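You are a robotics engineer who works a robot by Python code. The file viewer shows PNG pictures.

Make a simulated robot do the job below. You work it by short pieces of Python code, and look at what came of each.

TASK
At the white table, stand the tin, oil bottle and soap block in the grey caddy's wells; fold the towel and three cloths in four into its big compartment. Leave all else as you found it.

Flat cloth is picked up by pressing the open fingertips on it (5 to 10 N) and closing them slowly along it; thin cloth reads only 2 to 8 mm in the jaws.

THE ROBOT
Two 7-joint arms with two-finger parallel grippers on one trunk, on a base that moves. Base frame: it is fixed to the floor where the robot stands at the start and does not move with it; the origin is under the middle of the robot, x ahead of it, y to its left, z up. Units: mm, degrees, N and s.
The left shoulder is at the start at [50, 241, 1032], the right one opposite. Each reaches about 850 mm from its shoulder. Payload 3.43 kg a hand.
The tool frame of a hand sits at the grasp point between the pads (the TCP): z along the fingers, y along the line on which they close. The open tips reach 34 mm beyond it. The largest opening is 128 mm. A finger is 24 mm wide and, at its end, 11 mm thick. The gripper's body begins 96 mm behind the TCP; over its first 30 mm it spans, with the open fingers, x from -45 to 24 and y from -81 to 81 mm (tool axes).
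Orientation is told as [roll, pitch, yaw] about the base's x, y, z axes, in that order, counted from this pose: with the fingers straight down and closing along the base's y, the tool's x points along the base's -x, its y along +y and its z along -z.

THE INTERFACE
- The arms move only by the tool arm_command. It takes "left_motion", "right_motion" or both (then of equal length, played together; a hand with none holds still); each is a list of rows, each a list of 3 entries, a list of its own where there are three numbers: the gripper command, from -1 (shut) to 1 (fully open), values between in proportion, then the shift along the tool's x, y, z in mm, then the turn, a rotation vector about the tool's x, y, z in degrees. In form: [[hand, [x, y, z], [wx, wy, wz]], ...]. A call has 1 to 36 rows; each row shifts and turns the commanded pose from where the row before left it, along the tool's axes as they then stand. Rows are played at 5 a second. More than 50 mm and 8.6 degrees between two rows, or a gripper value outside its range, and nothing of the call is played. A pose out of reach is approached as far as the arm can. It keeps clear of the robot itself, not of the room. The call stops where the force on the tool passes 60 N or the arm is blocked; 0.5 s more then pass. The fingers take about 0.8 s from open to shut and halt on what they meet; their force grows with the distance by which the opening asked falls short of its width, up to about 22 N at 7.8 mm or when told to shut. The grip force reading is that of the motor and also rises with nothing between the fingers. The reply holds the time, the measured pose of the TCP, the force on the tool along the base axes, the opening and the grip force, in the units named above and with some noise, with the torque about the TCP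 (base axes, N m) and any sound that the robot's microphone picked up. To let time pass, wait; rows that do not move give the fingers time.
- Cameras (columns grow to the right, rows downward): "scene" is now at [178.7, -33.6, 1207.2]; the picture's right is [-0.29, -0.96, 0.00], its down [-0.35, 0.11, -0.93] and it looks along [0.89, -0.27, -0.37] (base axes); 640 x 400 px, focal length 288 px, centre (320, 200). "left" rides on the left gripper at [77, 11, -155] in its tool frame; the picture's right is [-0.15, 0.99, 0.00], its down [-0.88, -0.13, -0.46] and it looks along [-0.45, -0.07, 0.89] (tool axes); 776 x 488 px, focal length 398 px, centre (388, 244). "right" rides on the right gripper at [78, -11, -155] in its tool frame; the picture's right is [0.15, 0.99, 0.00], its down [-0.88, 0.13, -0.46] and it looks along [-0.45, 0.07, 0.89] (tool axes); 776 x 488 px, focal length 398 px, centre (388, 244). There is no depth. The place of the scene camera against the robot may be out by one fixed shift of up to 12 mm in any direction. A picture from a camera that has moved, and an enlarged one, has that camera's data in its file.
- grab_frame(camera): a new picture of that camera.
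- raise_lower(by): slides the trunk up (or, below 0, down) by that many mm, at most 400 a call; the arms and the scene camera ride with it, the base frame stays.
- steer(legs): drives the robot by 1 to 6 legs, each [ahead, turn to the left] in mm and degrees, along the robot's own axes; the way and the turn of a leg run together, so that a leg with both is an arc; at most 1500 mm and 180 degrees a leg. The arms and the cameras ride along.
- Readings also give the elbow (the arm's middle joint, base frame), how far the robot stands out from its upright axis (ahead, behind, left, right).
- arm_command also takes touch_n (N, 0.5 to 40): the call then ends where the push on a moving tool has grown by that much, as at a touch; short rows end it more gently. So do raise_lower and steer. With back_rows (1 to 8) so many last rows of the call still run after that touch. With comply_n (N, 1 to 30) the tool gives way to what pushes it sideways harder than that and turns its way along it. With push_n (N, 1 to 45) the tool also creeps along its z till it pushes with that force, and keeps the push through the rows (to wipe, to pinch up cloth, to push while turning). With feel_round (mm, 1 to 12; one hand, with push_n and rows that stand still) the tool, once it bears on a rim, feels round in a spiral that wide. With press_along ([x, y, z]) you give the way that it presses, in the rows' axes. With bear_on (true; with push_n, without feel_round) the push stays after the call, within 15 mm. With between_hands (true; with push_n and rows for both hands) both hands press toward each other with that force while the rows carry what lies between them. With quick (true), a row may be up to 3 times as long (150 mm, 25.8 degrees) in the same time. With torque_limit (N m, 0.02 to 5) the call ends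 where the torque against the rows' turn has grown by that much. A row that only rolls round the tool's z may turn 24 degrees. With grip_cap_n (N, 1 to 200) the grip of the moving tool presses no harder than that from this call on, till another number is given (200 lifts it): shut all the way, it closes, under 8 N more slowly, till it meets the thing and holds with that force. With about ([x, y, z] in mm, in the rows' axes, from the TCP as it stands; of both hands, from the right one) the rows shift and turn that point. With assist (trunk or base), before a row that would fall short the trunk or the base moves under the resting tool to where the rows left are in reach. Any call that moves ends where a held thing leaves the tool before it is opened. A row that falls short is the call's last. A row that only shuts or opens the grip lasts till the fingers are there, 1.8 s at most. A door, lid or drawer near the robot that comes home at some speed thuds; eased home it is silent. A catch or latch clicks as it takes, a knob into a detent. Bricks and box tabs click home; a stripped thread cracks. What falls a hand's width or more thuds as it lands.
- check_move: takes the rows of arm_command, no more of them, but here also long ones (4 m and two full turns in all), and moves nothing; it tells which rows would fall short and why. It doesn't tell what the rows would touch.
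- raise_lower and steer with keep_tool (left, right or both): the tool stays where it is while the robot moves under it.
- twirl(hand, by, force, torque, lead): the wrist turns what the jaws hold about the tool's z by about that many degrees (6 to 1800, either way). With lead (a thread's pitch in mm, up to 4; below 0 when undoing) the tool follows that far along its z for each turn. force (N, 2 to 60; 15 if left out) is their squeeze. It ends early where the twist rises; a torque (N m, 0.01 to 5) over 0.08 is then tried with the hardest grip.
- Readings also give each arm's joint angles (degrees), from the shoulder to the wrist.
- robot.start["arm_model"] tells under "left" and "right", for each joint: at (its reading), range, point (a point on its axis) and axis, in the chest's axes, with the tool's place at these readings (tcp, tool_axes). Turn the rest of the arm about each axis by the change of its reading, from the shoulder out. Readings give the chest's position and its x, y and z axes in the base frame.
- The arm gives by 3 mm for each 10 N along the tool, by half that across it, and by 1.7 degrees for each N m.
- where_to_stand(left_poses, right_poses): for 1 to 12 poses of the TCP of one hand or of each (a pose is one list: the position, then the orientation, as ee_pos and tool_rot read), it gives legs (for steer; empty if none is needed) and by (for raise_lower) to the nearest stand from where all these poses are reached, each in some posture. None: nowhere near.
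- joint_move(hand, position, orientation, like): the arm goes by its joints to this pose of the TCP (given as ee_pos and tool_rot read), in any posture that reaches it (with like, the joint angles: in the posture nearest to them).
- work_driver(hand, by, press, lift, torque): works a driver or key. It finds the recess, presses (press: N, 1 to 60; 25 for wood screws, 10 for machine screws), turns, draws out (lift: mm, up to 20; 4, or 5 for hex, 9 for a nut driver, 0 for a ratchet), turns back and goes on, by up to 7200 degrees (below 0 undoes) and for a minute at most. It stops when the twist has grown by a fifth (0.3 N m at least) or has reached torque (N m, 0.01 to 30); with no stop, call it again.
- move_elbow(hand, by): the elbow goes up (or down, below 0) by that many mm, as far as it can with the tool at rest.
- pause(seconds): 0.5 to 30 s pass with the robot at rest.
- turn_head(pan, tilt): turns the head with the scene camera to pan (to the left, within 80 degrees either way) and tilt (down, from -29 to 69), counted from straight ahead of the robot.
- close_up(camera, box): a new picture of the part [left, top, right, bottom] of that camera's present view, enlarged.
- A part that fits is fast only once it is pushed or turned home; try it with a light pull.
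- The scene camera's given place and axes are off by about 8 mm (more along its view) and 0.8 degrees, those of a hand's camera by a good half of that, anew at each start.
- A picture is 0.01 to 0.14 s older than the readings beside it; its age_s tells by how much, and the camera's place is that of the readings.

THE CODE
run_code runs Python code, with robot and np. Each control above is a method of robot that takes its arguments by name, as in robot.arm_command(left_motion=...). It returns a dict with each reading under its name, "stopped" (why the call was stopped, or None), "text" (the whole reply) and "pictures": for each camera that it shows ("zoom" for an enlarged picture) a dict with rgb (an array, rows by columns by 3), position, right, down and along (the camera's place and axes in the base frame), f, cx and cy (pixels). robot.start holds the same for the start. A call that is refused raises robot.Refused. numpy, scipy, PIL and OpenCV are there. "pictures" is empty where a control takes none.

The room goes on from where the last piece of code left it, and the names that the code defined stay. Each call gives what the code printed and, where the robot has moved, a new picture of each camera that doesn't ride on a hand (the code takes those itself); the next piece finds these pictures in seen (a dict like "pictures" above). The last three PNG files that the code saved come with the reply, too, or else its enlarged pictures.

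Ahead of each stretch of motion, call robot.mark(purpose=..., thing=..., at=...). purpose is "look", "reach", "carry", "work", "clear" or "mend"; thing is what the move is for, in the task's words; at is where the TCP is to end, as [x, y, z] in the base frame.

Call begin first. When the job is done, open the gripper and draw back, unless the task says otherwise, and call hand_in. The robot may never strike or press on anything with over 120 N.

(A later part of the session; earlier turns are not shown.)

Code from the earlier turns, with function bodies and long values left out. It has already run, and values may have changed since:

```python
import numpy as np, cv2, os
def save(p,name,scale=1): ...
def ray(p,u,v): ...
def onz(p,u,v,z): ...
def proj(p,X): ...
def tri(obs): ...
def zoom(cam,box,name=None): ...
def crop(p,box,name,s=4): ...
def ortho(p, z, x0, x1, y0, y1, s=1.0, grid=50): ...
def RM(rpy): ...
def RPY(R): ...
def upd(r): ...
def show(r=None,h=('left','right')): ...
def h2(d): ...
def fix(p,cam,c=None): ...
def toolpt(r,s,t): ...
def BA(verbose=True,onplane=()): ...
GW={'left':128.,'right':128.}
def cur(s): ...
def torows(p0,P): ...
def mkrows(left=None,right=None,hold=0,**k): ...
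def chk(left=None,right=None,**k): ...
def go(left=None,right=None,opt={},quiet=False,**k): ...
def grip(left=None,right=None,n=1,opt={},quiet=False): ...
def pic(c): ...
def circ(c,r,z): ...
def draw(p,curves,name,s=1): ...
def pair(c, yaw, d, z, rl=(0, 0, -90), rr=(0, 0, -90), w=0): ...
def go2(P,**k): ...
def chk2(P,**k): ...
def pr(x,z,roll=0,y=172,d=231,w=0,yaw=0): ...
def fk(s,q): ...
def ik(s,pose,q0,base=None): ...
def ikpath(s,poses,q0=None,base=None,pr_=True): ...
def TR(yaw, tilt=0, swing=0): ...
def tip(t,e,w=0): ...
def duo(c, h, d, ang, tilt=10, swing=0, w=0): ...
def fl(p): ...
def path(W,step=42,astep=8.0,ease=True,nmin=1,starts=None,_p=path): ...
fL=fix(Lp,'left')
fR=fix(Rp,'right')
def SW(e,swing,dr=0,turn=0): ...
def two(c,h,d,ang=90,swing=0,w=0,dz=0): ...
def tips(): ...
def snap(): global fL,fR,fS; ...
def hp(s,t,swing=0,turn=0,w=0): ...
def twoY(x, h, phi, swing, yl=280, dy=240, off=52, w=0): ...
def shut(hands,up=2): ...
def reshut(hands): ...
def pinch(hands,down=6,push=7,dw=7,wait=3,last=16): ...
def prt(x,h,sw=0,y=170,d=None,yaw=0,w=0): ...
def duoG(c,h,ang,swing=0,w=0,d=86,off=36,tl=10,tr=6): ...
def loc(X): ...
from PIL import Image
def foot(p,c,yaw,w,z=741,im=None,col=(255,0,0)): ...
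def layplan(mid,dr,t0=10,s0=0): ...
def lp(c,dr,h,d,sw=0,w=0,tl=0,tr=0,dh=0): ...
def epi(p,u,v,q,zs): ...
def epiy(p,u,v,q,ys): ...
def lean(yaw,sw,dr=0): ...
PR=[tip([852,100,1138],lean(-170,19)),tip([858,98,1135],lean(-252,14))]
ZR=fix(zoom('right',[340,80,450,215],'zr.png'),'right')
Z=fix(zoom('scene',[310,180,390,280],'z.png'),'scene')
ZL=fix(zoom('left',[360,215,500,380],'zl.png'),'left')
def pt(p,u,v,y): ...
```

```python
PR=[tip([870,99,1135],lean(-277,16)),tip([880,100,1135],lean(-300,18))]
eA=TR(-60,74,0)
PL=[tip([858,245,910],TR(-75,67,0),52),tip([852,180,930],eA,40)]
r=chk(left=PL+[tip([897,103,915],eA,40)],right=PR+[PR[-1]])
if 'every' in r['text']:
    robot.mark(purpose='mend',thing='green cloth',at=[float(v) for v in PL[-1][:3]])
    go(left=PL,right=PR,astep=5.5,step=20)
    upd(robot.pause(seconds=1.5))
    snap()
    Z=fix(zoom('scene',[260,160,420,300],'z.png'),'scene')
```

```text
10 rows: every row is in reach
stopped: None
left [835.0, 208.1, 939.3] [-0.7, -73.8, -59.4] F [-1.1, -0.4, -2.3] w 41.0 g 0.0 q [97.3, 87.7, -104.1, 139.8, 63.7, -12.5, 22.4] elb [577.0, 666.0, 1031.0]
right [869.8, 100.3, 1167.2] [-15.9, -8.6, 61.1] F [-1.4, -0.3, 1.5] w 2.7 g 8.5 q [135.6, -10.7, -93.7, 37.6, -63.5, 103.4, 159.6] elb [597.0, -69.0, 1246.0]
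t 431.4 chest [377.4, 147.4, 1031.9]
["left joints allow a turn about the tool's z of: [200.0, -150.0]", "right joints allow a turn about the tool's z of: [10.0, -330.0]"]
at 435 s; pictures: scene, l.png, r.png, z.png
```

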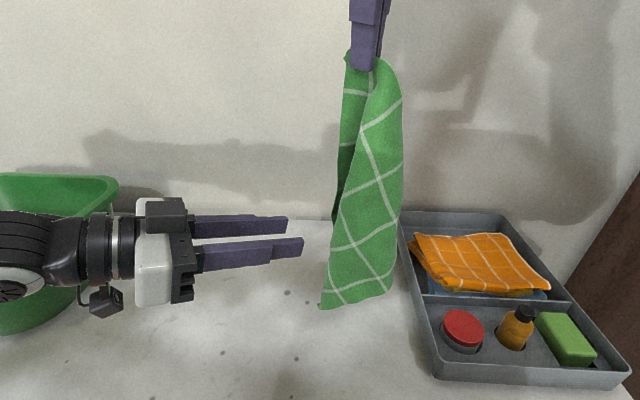

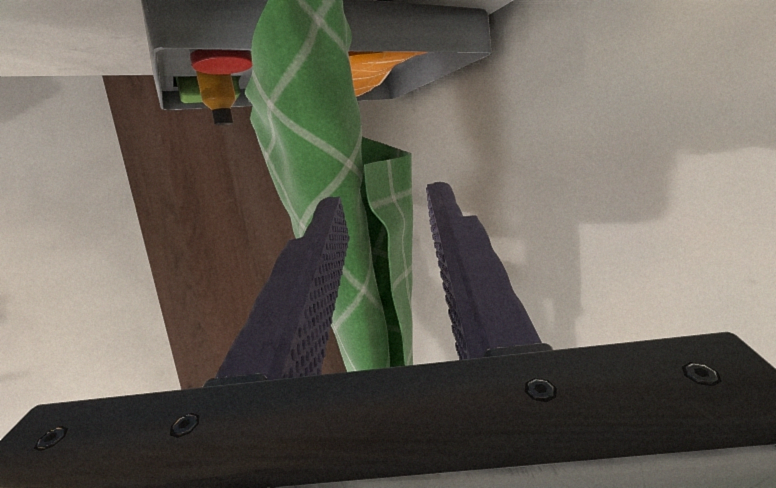

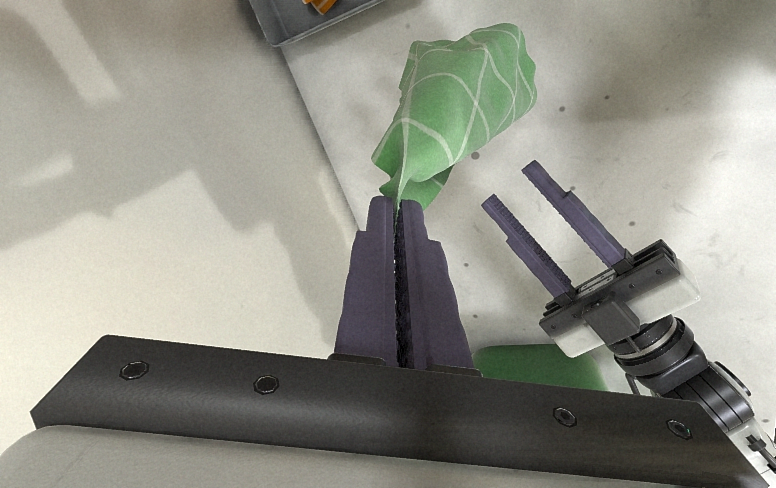

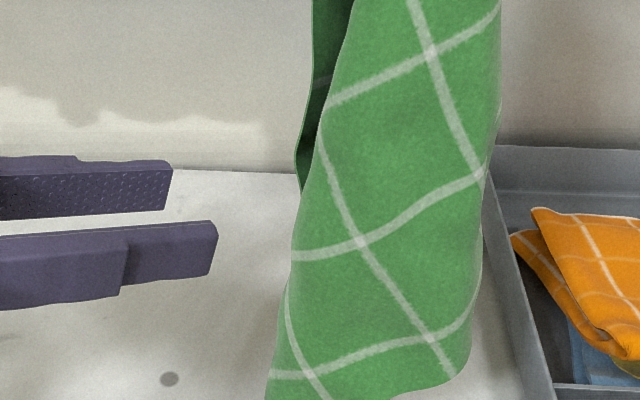

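```python
ZL=fix(zoom('left',[300,120,460,370],'zl.png'),'left')
def curve_tri(pa,A,pb,B):
    B=np.array(B,float);Bs=np.concatenate([np.linspace(B[i],B[i+1],30) for i in range(len(B)-1)])
    for a in A:
        best=min(((tri([(pa,*a),(pb,*b)]),b) for b in Bs),key=lambda t:t[0][1][0]);print(a,best[0][0].round(1),best[0][1],best[1].round())
curve_tri(Z,[(301,185),(296,155),(303,120),(312,80),(313,40),(312,5)],fL,[(366,163),(364,185),(368,200),(381,225),(388,240),(392,280),(400,320),(405,365)])
print(tips(),RM(eA).round(2))
```

```text
(301, 185) [869.  126.3 936.8] [0.1, 0.1] [375. 214.]
(296, 155) [873.  129.  951.2] [0.1, 0.1] [386. 235.]
(303, 120) [874.8 126.3 970.1] [0.0, 0.0] [390. 262.]
(312, 80) [876.5 122.8 990.5] [0.1, 0.1] [394. 290.]
(313, 40) [ 877.4  123.1 1010.5] [0.1, 0.1] [399. 317.]
(312, 5) [ 876.9  124.  1027.2] [0.2, 0.2] [402. 340.]
{'left': array([851.91, 180.22, 929.91]), 'right': array([ 880.35,   99.95, 1135.08])} [[-0.14  0.87  0.48]
 [ 0.24  0.5  -0.83]
 [-0.96  0.   -0.28]]
at 435 s; pictures: zl.png
```

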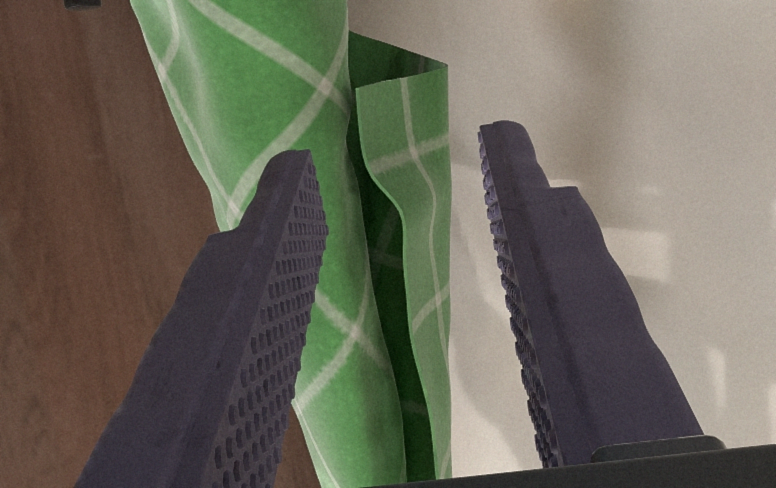

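```python
def AT(lat,dep,w=41):
    p=lat*np.array([.866,.5])+(325.4+dep)*np.array([.5,-.866]);return tip([p[0],p[1],957-dep*np.tan(np.radians(16))],eA,w)
robot.mark(purpose='mend',thing='green cloth',at=[float(v) for v in AT(840,22)[:3]])
go(left=[AT(840,-35,GW['left']),AT(840,-12,GW['left'])],step=15)
snap()
ZL=fix(zoom('left',[280,60,500,300],'zl.png'),'left')
Z=fix(zoom('scene',[260,150,420,290],'z.png'),'scene')
```

```text
stopped: None
left [867.2, 177.5, 970.3] [0.3, -74.4, -60.3] F [-1.3, -2.1, -1.4] w 41.0 g 0.1 q [103.8, 77.8, -104.4, 134.0, 59.5, -15.3, 33.2] elb [625.0, 646.0, 1047.0]
t 436.8 chest [377.3, 147.3, 1031.9]
["left joints allow a turn about the tool's z of: [260.0, -150.0]"]
at 437 s; pictures: scene, r.png, zl.png, z.png
```

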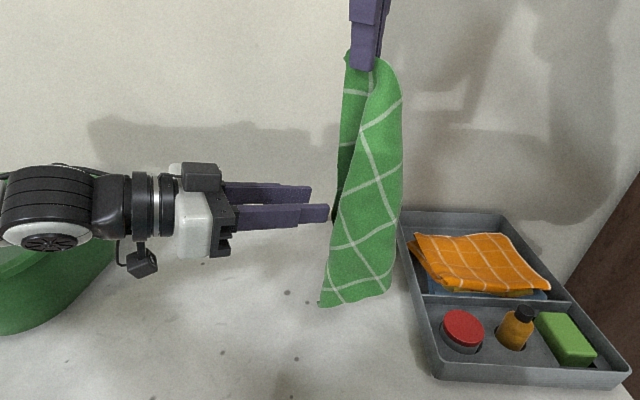

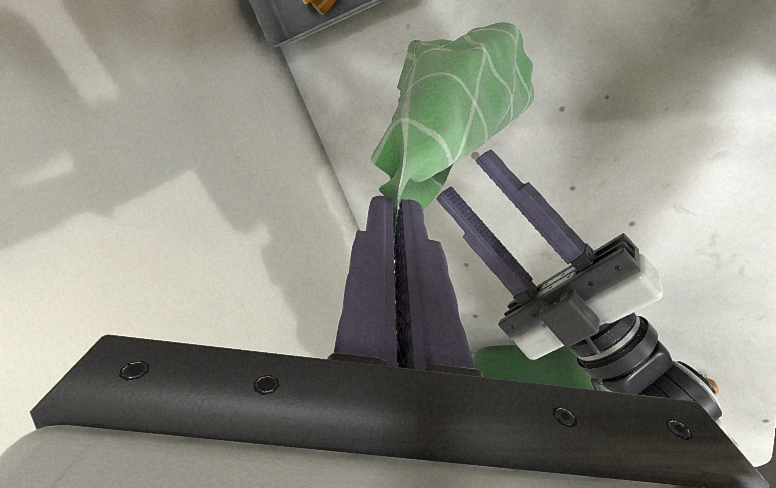

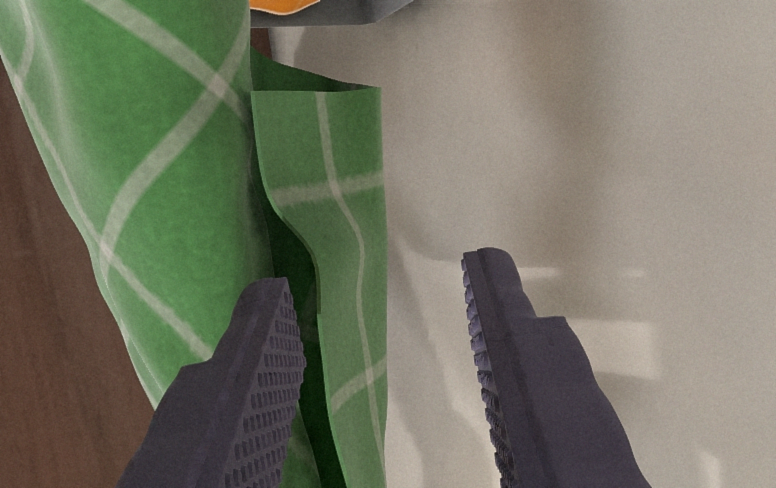

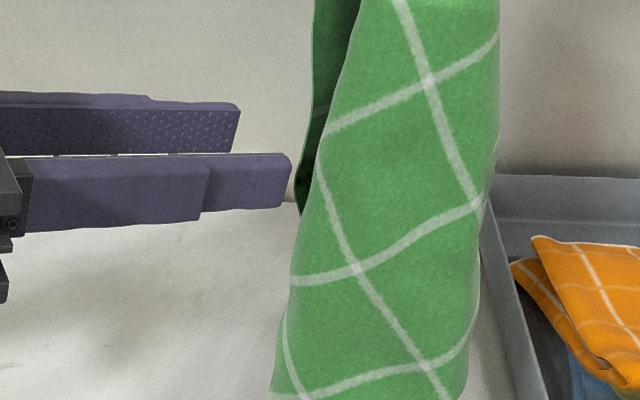

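```python
go(left=[AT(840.5,5,GW['left']),AT(842,23,GW['left'])],step=7)
snap()
ZL=fix(zoom('left',[280,60,500,300],'zl.png'),'left')
Z=fix(zoom('scene',[260,150,420,290],'z.png'),'scene')
```

```text
stopped: None
left [887.8, 147.5, 959.3] [1.0, -73.9, -61.0] F [-0.8, -0.9, -1.0] w 41.0 g 0.1 q [96.6, 69.8, -98.9, 129.3, 47.9, -17.1, 43.9] elb [662.0, 622.0, 1043.0]
t 438.6 chest [377.3, 147.3, 1031.9]
["left joints allow a turn about the tool's z of: [310.0, -150.0]"]
at 439 s; pictures: scene, r.png, zl.png, z.png
```

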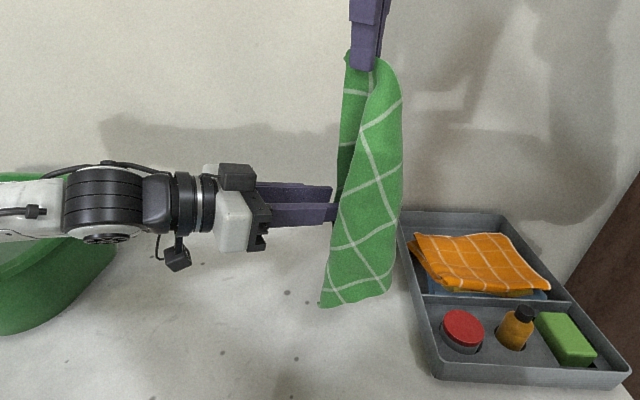

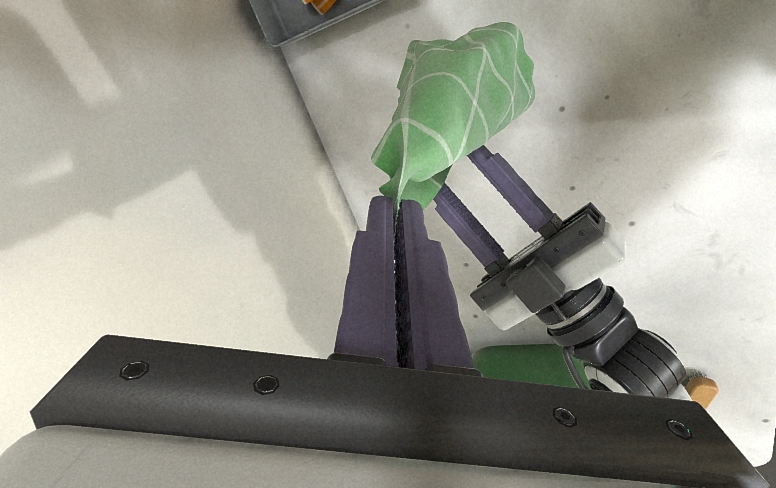

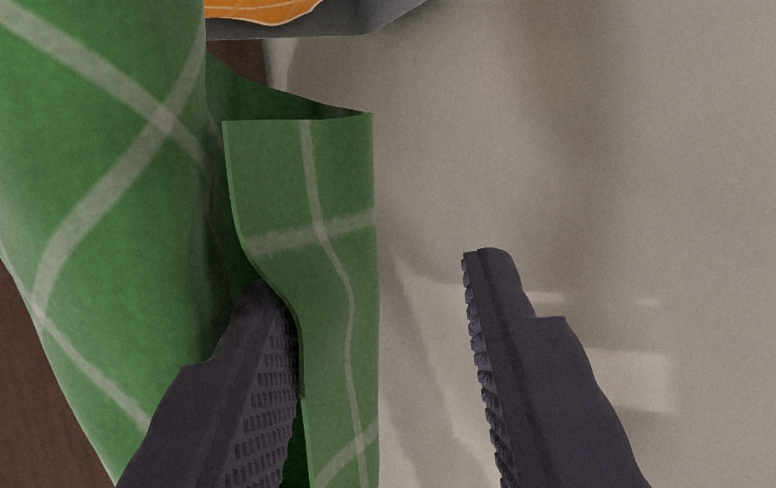

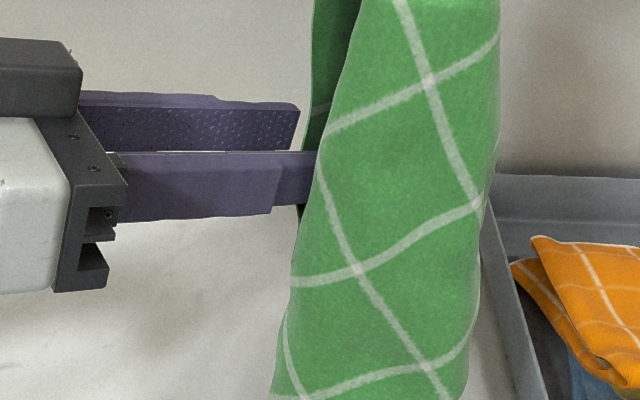

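```python
go(left=[AT(839,28,28),AT(833,28,10),AT(830,28,0)],step=5,quiet=True,opt=dict(grip_cap_n=200))
grip(left=0,n=2)
snap()
ZL=fix(zoom('left',[280,60,500,300],'zl.png'),'left')
```

```text
["left joints allow a turn about the tool's z of: [300.0, -200.0]"]
stopped: None
left [879.2, 137.4, 958.5] [-0.9, -74.0, -59.1] F [0.0, 0.0, -1.2] w 2.0 g 22.1 q [93.2, 68.6, -95.4, 130.9, 42.9, -19.7, 49.0] elb [668.0, 618.0, 1037.0]
t 441.0 chest [377.3, 147.3, 1031.9]
at 441 s; pictures: scene, l.png, r.png, zl.png
```

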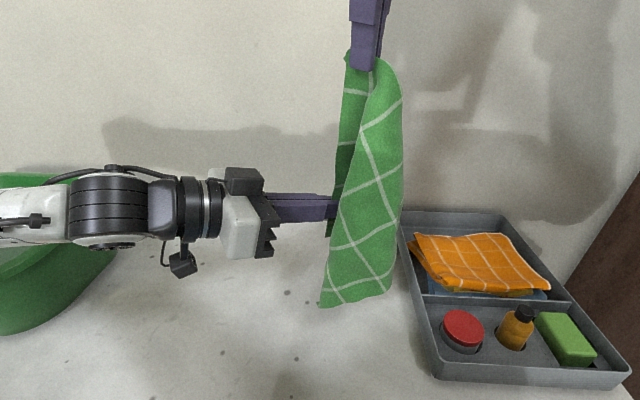

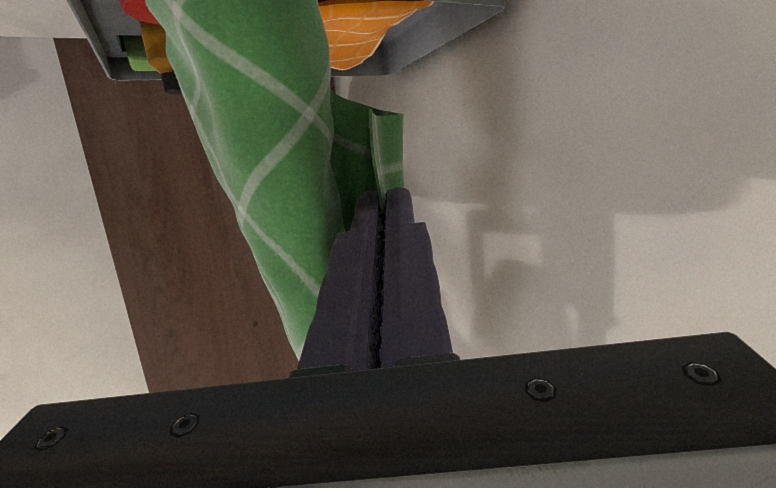

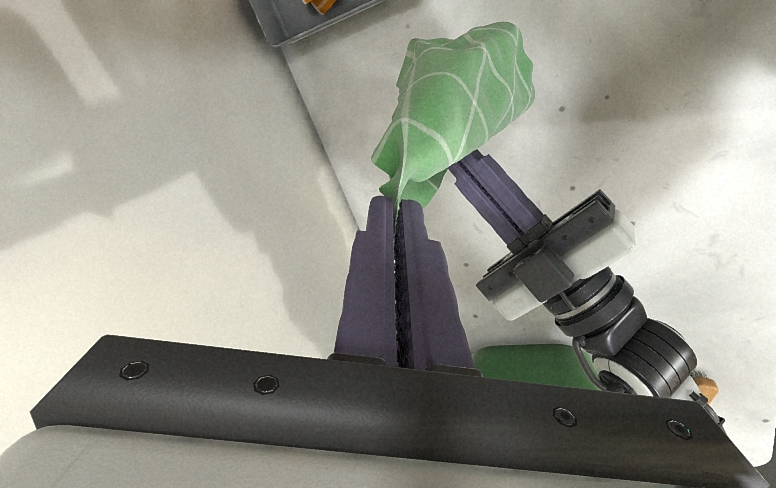

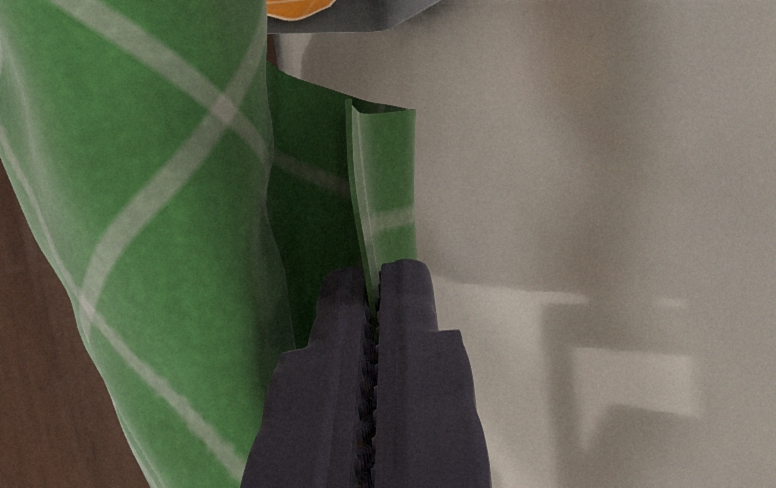

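```python
def hp(c,h,th,d,yl,tl,yr,tr,sl,sr,w=0):
    # th: angle of the held edge from the vertical
    v=np.array([0,np.sin(np.radians(th)),-np.cos(np.radians(th))])*d/2;c=np.array([c[0],c[1],h])
    return tip(c+v,SW(TR(yl,tl,0),sl,0,0),w),tip(c-v,SW(TR(yr,tr,0),sr,0,0),w)
P=[hp((905,122),1048,25,180,-70,55,-295,5,4,20),hp((945,150),1062,55,179,-82,28,-285,14,12,24),hp((985,172),1072,84,178,-90,4,-275,20,18,28)]
LAY=[hp((1035,175),1045,86,178,-90,4,-275,20,24,34),hp((1015,175),1008,86,178,-90,4,-275,20,24,32),hp((880,175),880,88,178,-90,2,-272,18,18,22),hp((790,175),795,89,178,-90,0,-268,14,12,14),hp((745,175),752,90,178,-90,0,-265,12,8,10)]
r=chk2(P+LAY,step=50,astep=8.5)
```

```text
20 rows: every row is in reach
at 441 s; pictures: scene
```

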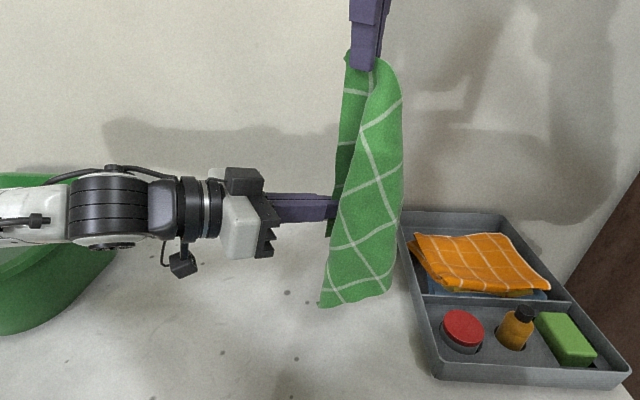

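```python
robot.mark(purpose='mend',thing='green cloth',at=[float(v) for v in P[-1][0][:3]])
go2(P,step=20,astep=5)
upd(robot.pause(seconds=1.0))
snap()
Z=fix(zoom('scene',[180,70,460,270],'z.png'),'scene')
```

```text
stopped: None
left [974.4, 262.3, 1094.7] [17.9, -3.8, -91.1] F [0.7, -3.0, -0.8] w 2.0 g 22.1 q [134.4, 33.3, -109.3, 70.8, 111.7, -93.2, -43.5] elb [704.0, 480.0, 1215.0]
right [969.3, 72.3, 1109.0] [-30.2, -20.0, 95.4] F [-1.5, -1.3, 0.7] w 3.1 g 8.5 q [120.2, 6.5, -88.8, 54.2, -69.5, 75.0, 129.6] elb [632.0, -172.0, 1188.0]
t 445.1 chest [377.3, 147.3, 1031.5]
["left joints allow a turn about the tool's z of: [130.0, -220.0]", "right joints allow a turn about the tool's z of: [40.0, -300.0]"]
at 447 s; pictures: scene, l.png, r.png, z.png
```

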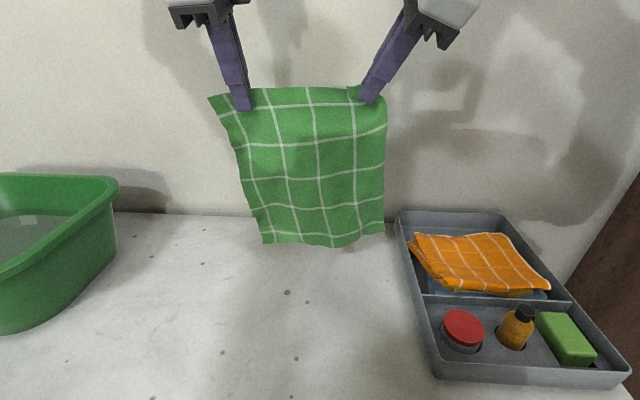

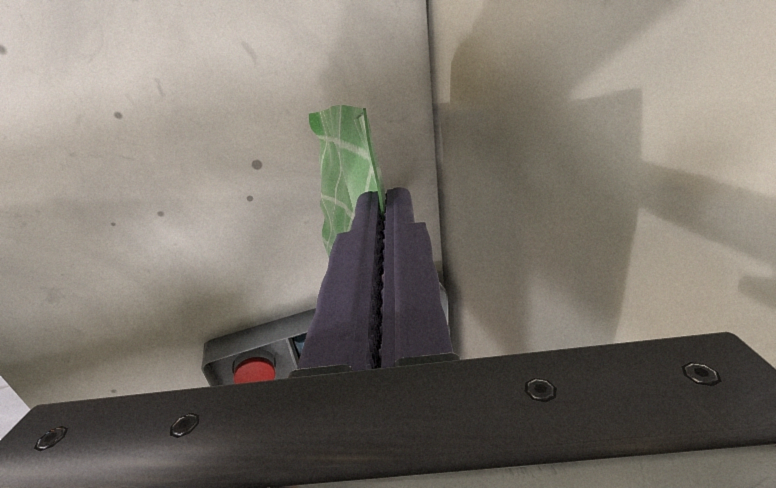

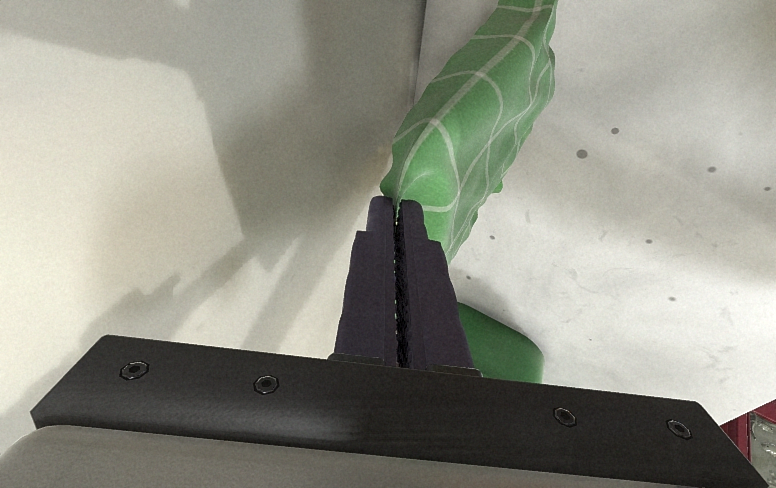

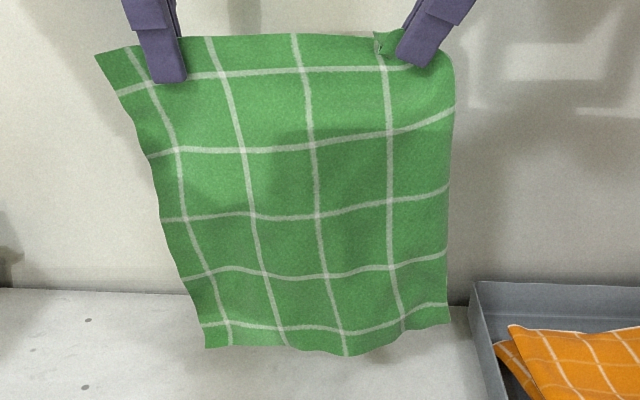

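```python
LAY=[hp((1032,168),1050,86,180,-90,4,-275,20,24,34),hp((1018,168),1010,86,180,-90,4,-275,20,24,32),hp((885,174),880,88,180,-90,2,-272,18,18,22),hp((795,178),795,89,180,-90,0,-268,14,14,14),hp((748,180),756,90,180,-90,0,-265,12,12,10)]
if 'every' in chk2(LAY,step=22)['text']:
    robot.mark(purpose='mend',thing='green cloth',at=[float(v) for v in LAY[-1][0][:3]])
    go2(LAY,step=22)
    upd(robot.turn_head(pan=15,tilt=52))
    snap()
    Z=fix(zoom('scene',[170,90,460,290],'z.png'),'scene')
```

```text
23 rows: every row is in reach
stopped: None
left [741.3, 271.4, 788.6] [12.4, 0.1, -89.9] F [2.1, -1.2, 0.3] w 2.0 g 22.5 q [120.9, 48.9, -126.0, 142.3, 80.4, -70.0, 13.7] elb [713.0, 548.0, 1133.0]
right [741.3, 82.2, 790.5] [-9.9, -11.1, 97.0] F [1.3, -1.0, 1.4] w 3.1 g 9.3 q [108.2, 18.8, -110.7, 115.8, -87.5, 56.4, 166.9] elb [636.0, -242.0, 1119.0]
t 452.2 chest [377.3, 147.3, 1032.5]
["left joints allow a turn about the tool's z of: [180.0, -160.0]", "right joints allow a turn about the tool's z of: [60.0, -330.0]"]
at 453 s; pictures: scene, l.png, r.png, z.png
```

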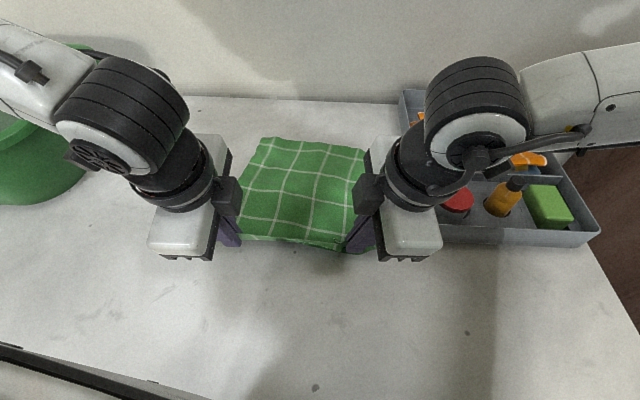

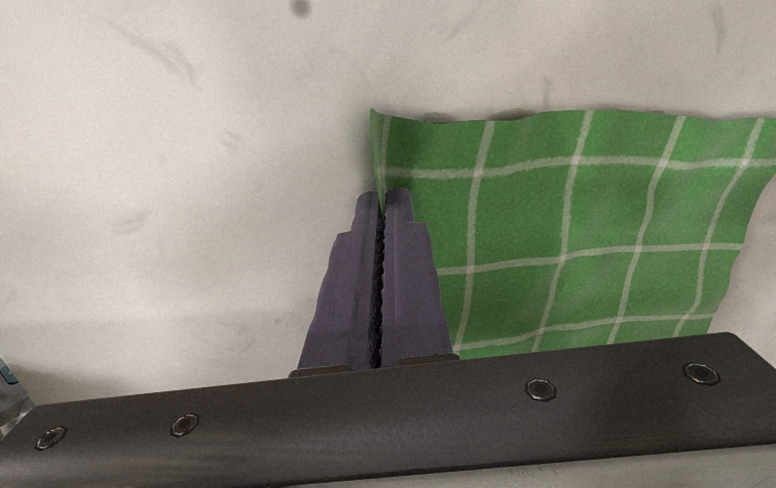

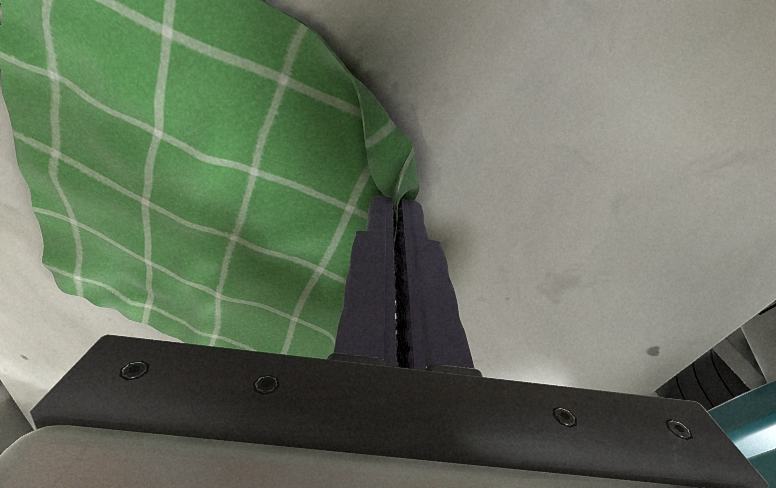

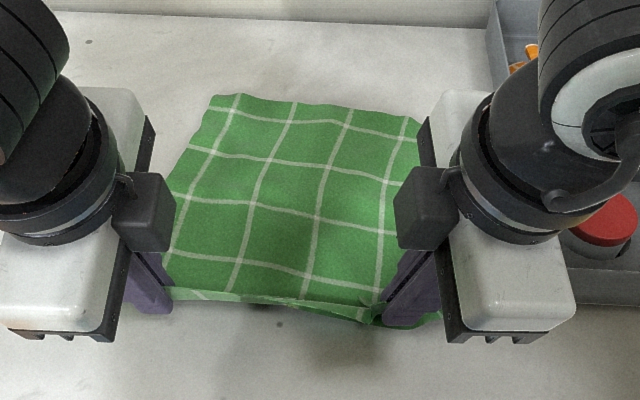

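```python
a0,b0=LAY[-1]
def sh(p,dx,dy,dz,w): q=list(p);q[0]+=dx;q[1]+=dy;q[2]+=dz;q[6]=w;return q
PL=[sh(a0,-8,0,0,25),sh(a0,-16,0,2,44),sh(a0,-18,3,40,50),tip([800,295,835],TR(-90,4,4),60)]
PR=[sh(b0,-6,-5,0,25),sh(b0,-10,-12,2,44),sh(b0,-10,-20,40,50),tip([800,55,850],TR(-265,10,-4),60)]
if 'every' in chk(left=PL,right=PR)['text']:
    robot.mark(purpose='clear',thing='green cloth',at=[800,295,869])
    go(left=PL[:2],right=PR[:2],step=5,quiet=True)
    go(left=PL[2:],right=PR[2:],step=20)
    snap()
    Z=fix(zoom('scene',[170,100,460,290],'z.png'),'scene')
    Image.fromarray(ortho(fS,742,660,1060,-30,370,2.2,50)).save('o.png')
```

```text
5 rows: left hand would fall short: row 1 (row 1: joint 4 at its end (1 is at the shoulder); short by 5.0 mm and 0.0 degrees; another posture of the arm reaches the last pose; with assist the robot looks for a place from which the rows are in reach)
at 453 s; pictures: scene
```

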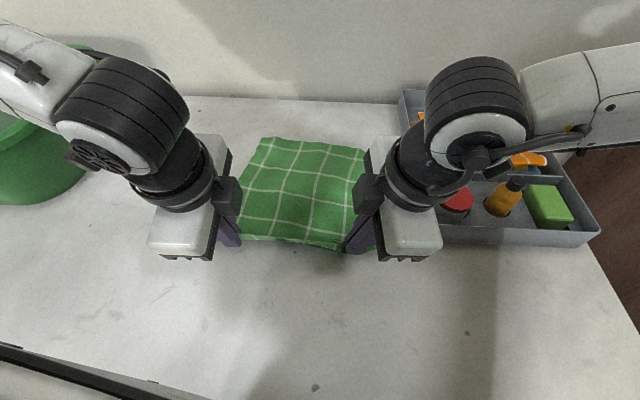

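```python
PL=[tip([741,270,756],TR(-90,0,9),25),tip([733,270,758],TR(-90,0,6),44),tip([732,273,796],TR(-90,0,4),50),tip([800,295,835],TR(-90,4,4),60)]
if 'every' in chk(left=PL,right=PR)['text']:
    robot.mark(purpose='clear',thing='green cloth',at=[800,295,869])
    go(left=PL[:2],right=PR[:2],step=5,quiet=True)
    go(left=PL[2:],right=PR[2:],step=20)
    snap()
    Z=fix(zoom('scene',[170,100,460,290],'z.png'),'scene')
    Image.fromarray(ortho(fS,742,660,1060,-30,370,2.2,50)).save('o.png')
```

```text
5 rows: every row is in reach
["left joints allow a turn about the tool's z of: [180.0, -160.0]", "right joints allow a turn about the tool's z of: [50.0, -340.0]"]
stopped: None
left [797.8, 298.0, 868.8] [3.7, -4.2, -90.0] F [1.1, 0.7, 0.5] w 58.1 g 0.0 q [128.9, 59.4, -119.9, 124.9, 105.8, -78.1, -17.6] elb [672.0, 593.0, 1133.0]
right [797.8, 49.2, 883.6] [-4.1, -10.1, 95.9] F [-0.6, -1.3, 2.5] w 58.1 g 0.1 q [112.9, 20.3, -102.8, 97.4, -66.7, 72.6, 144.9] elb [624.0, -246.0, 1144.0]
t 456.8 chest [377.3, 147.4, 1032.3]
["left joints allow a turn about the tool's z of: [150.0, -190.0]", "right joints allow a turn about the tool's z of: [60.0, -320.0]"]
at 457 s; pictures: scene, r.png, z.png, o.png
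```

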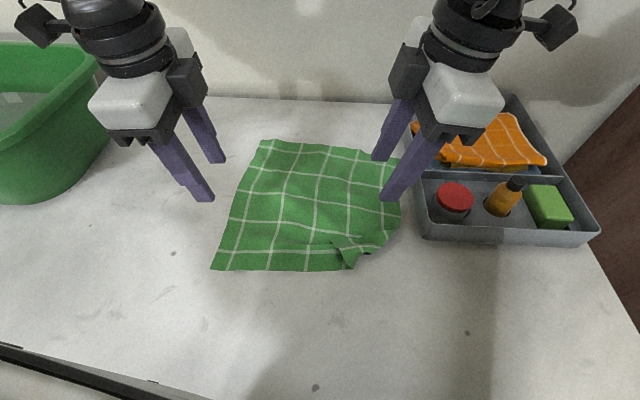

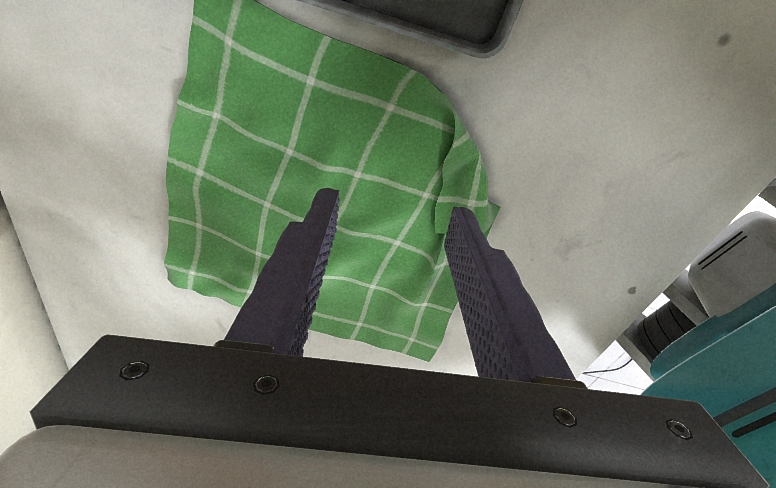

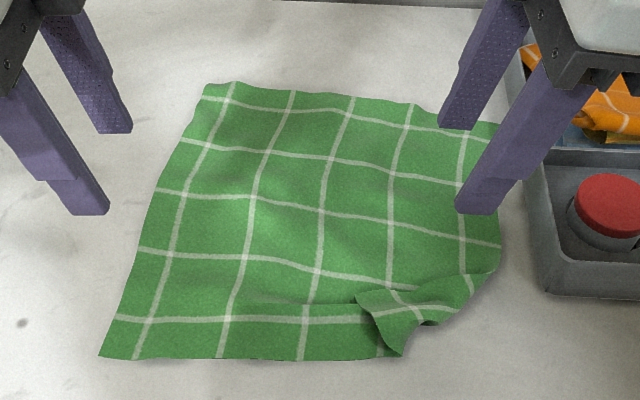

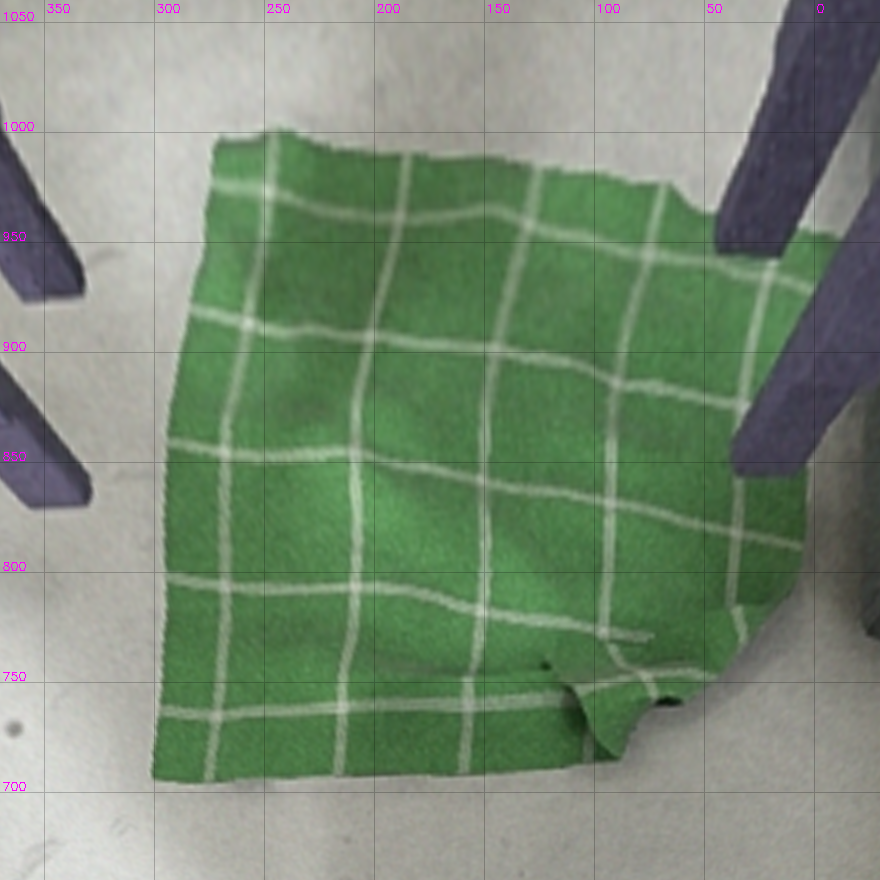

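```python
cL,cR=[859,268],[823,31]
eL=TR(-94,0,0);eR=TR(-282,0,0)
PL=[tip(cL+[785],eL,54)];PR=[tip(cR+[790],eR,54)]
if 'every' in chk(left=PL,right=PR)['text']:
    robot.mark(purpose='reach',thing='green cloth',at=[859,268,776])
    go(left=PL,right=PR,step=25)
    snap()
    a=foot(fL,cL,-94,54);b=foot(fR,cR,-282,54)
    Image.fromarray(a[60:380,130:650]).resize((1040,640),Image.LANCZOS).save('l.png');Image.fromarray(b[60:380,130:650]).resize((1040,640),Image.LANCZOS).save('r.png')
    Image.fromarray(np.hstack([ortho(fL,742,780,940,190,320,3.5,20),ortho(fR,742,740,900,-10,120,3.5,20)])).save('o.png')
```

```text
4 rows: every row is in reach
stopped: None
left [858.6, 266.9, 818.9] [-0.1, 0.4, -94.3] F [-0.2, -1.3, 1.5] w 55.0 g 0.0 q [117.6, 44.4, -121.4, 106.9, 105.8, -74.5, -26.9] elb [730.0, 526.0, 1132.0]
right [823.0, 31.3, 824.6] [-0.3, 0.2, 78.0] F [-0.1, -1.5, 0.6] w 55.0 g 0.0 q [110.1, 11.2, -111.0, 87.6, -69.2, 75.0, 159.4] elb [649.0, -203.0, 1132.0]
t 458.5 chest [377.3, 147.4, 1032.7]
["left joints allow a turn about the tool's z of: [140.0, -200.0]", "right joints allow a turn about the tool's z of: [30.0, -330.0]"]
at 458 s; pictures: scene, l.png, r.png, o.png
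```

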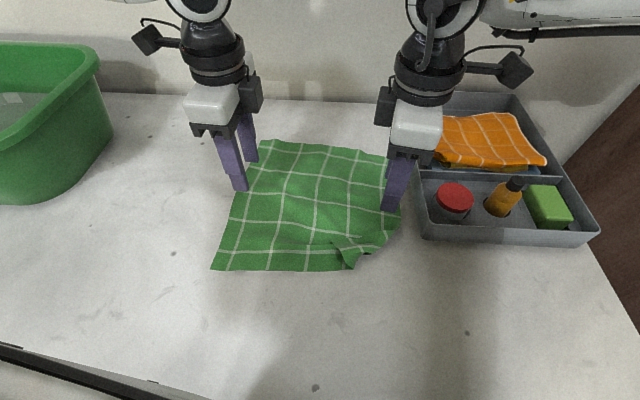

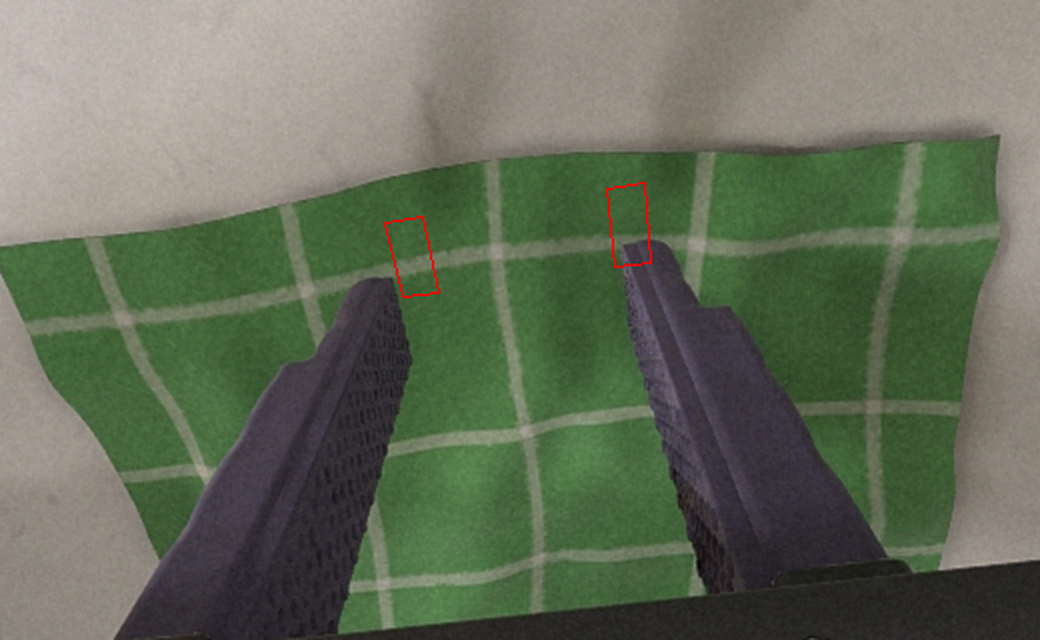

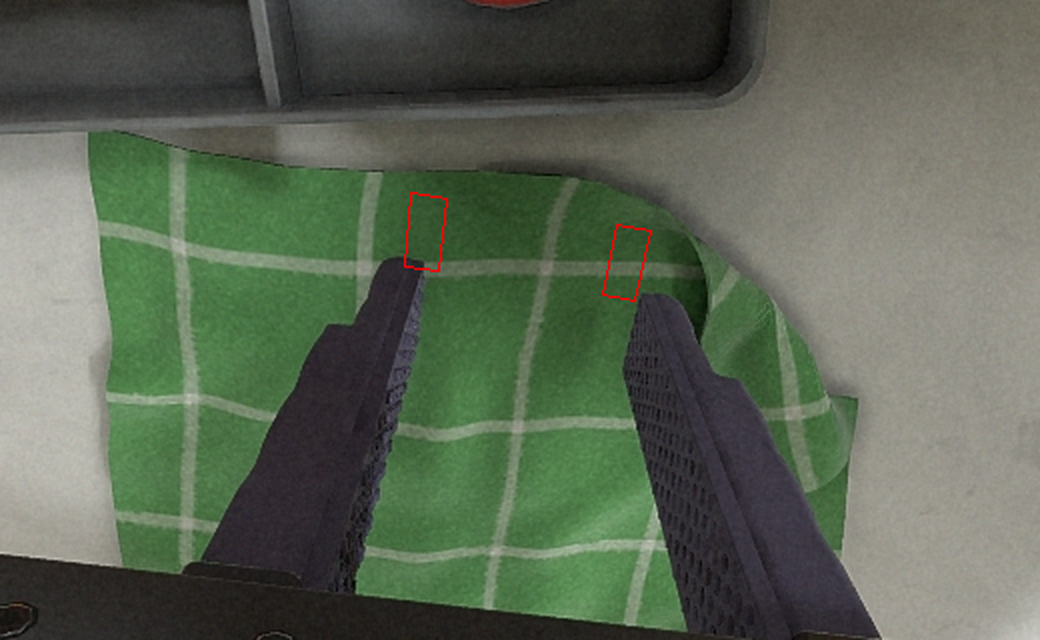

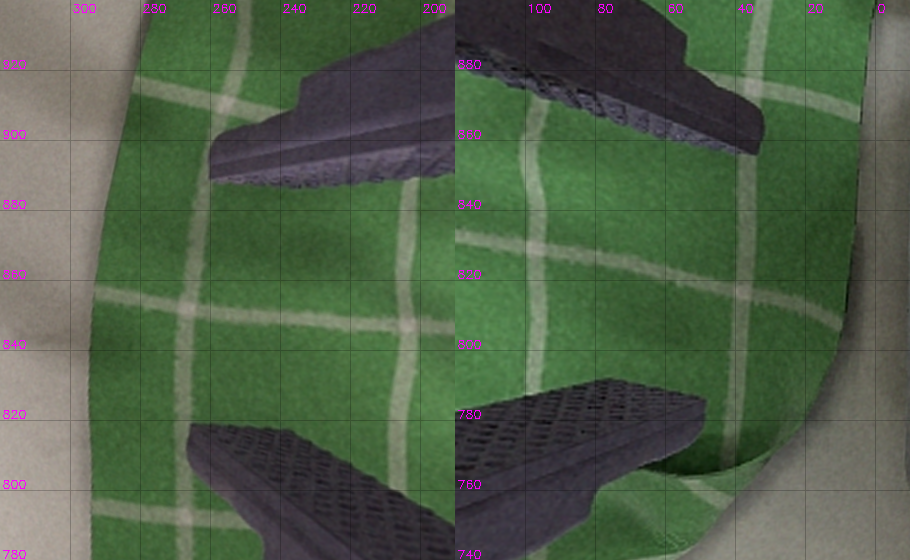

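```python
cL,cR=[853.5,267],[818,34]
eL=TR(-96,0,0);eR=TR(-281,0,0)
robot.mark(purpose='work',thing='green cloth',at=[853,267,776])
go(left=[tip(cL+[749],eL,54)],right=[tip(cR+[749],eR,54)],step=20,quiet=True)
pinch(['left','right'],push=8,dw=6)
snap()
Z=fix(zoom('scene',[170,100,460,290],'z.png'),'scene')
```

```text
["left joints allow a turn about the tool's z of: [140.0, -200.0]", "right joints allow a turn about the tool's z of: [10.0, -330.0]"]
stopped: None
left [853.4, 266.2, 775.9] [0.5, 0.1, -96.0] F [1.0, 0.0, 7.0] w 16.0 g 1.7 q [112.4, 44.6, -122.6, 108.5, 100.0, -69.7, -25.9] elb [737.0, 525.0, 1111.0]
right [818.6, 34.5, 776.1] [-0.3, 0.1, 78.7] F [-0.4, -1.6, 8.5] w 16.0 g 2.0 q [105.6, 10.3, -113.9, 88.5, -73.3, 70.2, 160.9] elb [658.0, -200.0, 1108.0]
t 463.4 chest [376.5, 147.2, 1032.7]
stopped: None
left [853.6, 265.7, 775.9] [0.7, -0.1, -96.1] F [0.2, -0.1, 8.4] w 2.7 g 19.4 q [112.3, 44.8, -122.5, 108.6, 99.8, -69.5, -25.9] elb [737.0, 526.0, 1111.0]
right [818.5, 34.8, 776.3] [-0.1, -0.3, 78.8] F [0.1, -0.6, 9.1] w 7.8 g 20.7 q [105.5, 10.5, -113.7, 88.5, -73.2, 70.0, 160.5] elb [657.0, -201.0, 1107.0]
t 464.8 chest [376.4, 147.3, 1032.7]
at 465 s; pictures: scene, l.png, r.png, z.png
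```

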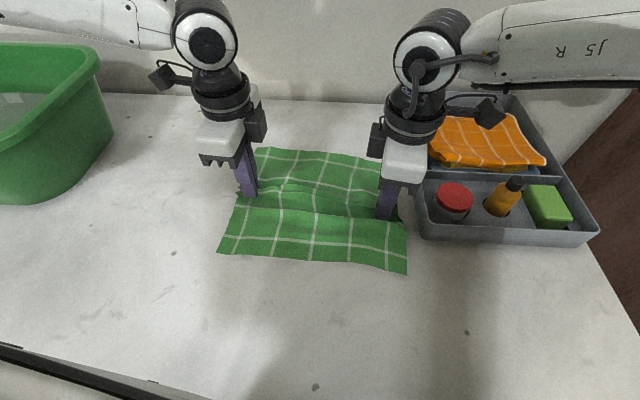

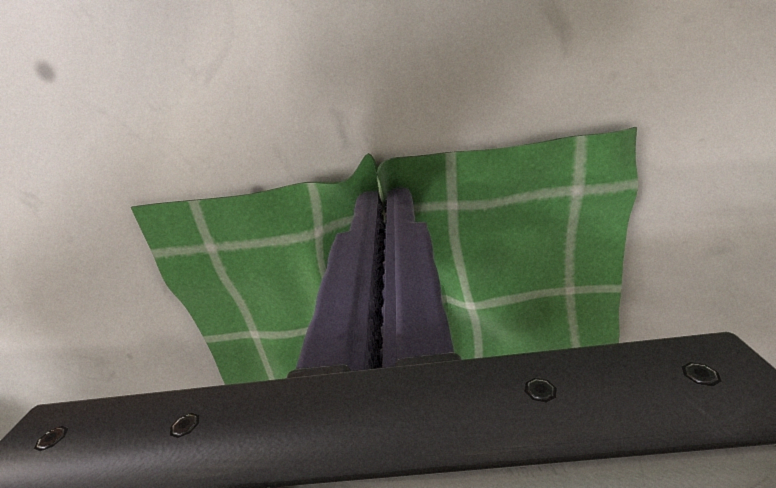

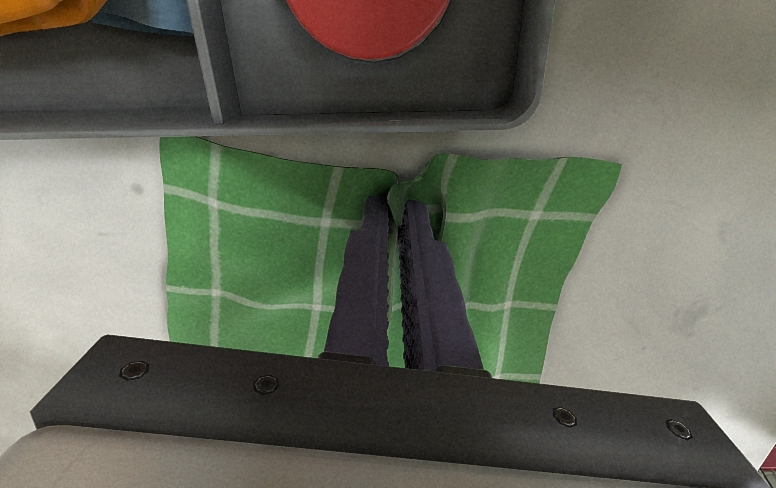

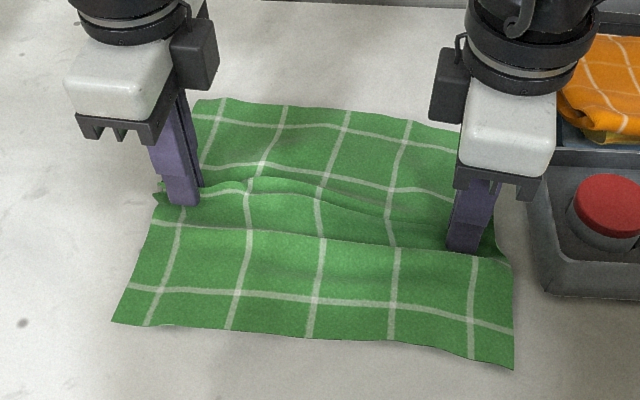

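```python
print('L',onz(fL,131,207,742),onz(fL,637,127,742),'R',onz(fR,621,163,745),onz(fR,161,138,742))
def fp(c,h,d,ang,sw=0,w=0): return duo(c,h,d,ang,tilt=0,swing=sw,w=w)
c0=(np.array(cL)+cR)/2;d0_=np.linalg.norm(np.array(cL)-cR);print(c0,d0_,np.degrees(np.arctan2(cL[1]-cR[1],cL[0]-cR[0])))
P=[(tip(cL+[752],eL,0),tip(cR+[752],eR,0)),fp((838,156),800,236,82.5),fp((848,168),895,237,86,sw=6)]
if 'every' in chk2(P)['text']:
    robot.mark(purpose='work',thing='green cloth',at=[float(v) for v in P[-1][0][:3]])
    go2(P[:1],step=4,quiet=True,opt=dict(grip_cap_n=200));show()
    go2(P[1:],step=20)
    upd(robot.pause(seconds=0.8))
    snap()
    Z=fix(zoom('scene',[170,60,460,250],'z.png'),'scene')
```

```text
L [731.6  299.17 742.  ] [972.98 275.94 742.  ] R [706.98  10.84 745.  ] [928.84  -9.59 742.  ]
[835.75 150.5 ] 235.68888391266992 81.33700897186748
5 rows: every row is in reach
["left joints allow a turn about the tool's z of: [140.0, -200.0]", "right joints allow a turn about the tool's z of: [10.0, -330.0]"]
left [853.5, 267.9, 782.5] [-0.3, 0.1, -96.0] F [0.1, -0.2, 0.3] w 2.3 g 19.0 q [112.9, 45.0, -121.9, 108.1, 101.4, -71.2, -26.9] elb [735.0, 527.0, 1113.0]
right [817.3, 33.1, 782.5] [0.2, 0.2, 79.4] F [-0.1, 0.2, 3.2] w 2.7 g 9.9 q [106.2, 10.6, -113.4, 88.7, -72.6, 71.2, 159.9] elb [656.0, -202.0, 1111.0]
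t 465.9 chest [377.2, 147.3, 1032.6]
stopped: None
left [853.4, 287.7, 929.0] [5.7, -0.1, -93.7] F [0.2, -0.4, -1.2] w 2.3 g 19.0 q [130.1, 50.2, -115.1, 109.5, 110.4, -86.0, -27.5] elb [692.0, 556.0, 1162.0]
right [836.1, 49.9, 928.6] [-5.7, 0.0, 85.6] F [0.1, -0.2, 0.1] w 2.7 g 10.0 q [118.6, 9.5, -103.5, 83.2, -66.0, 83.2, 151.7] elb [634.0, -190.0, 1175.0]
t 468.1 chest [377.1, 147.3, 1031.3]
["left joints allow a turn about the tool's z of: [140.0, -210.0]", "right joints allow a turn about the tool's z of: [50.0, -320.0]"]
at 470 s; pictures: scene, l.png, r.png, z.png
```

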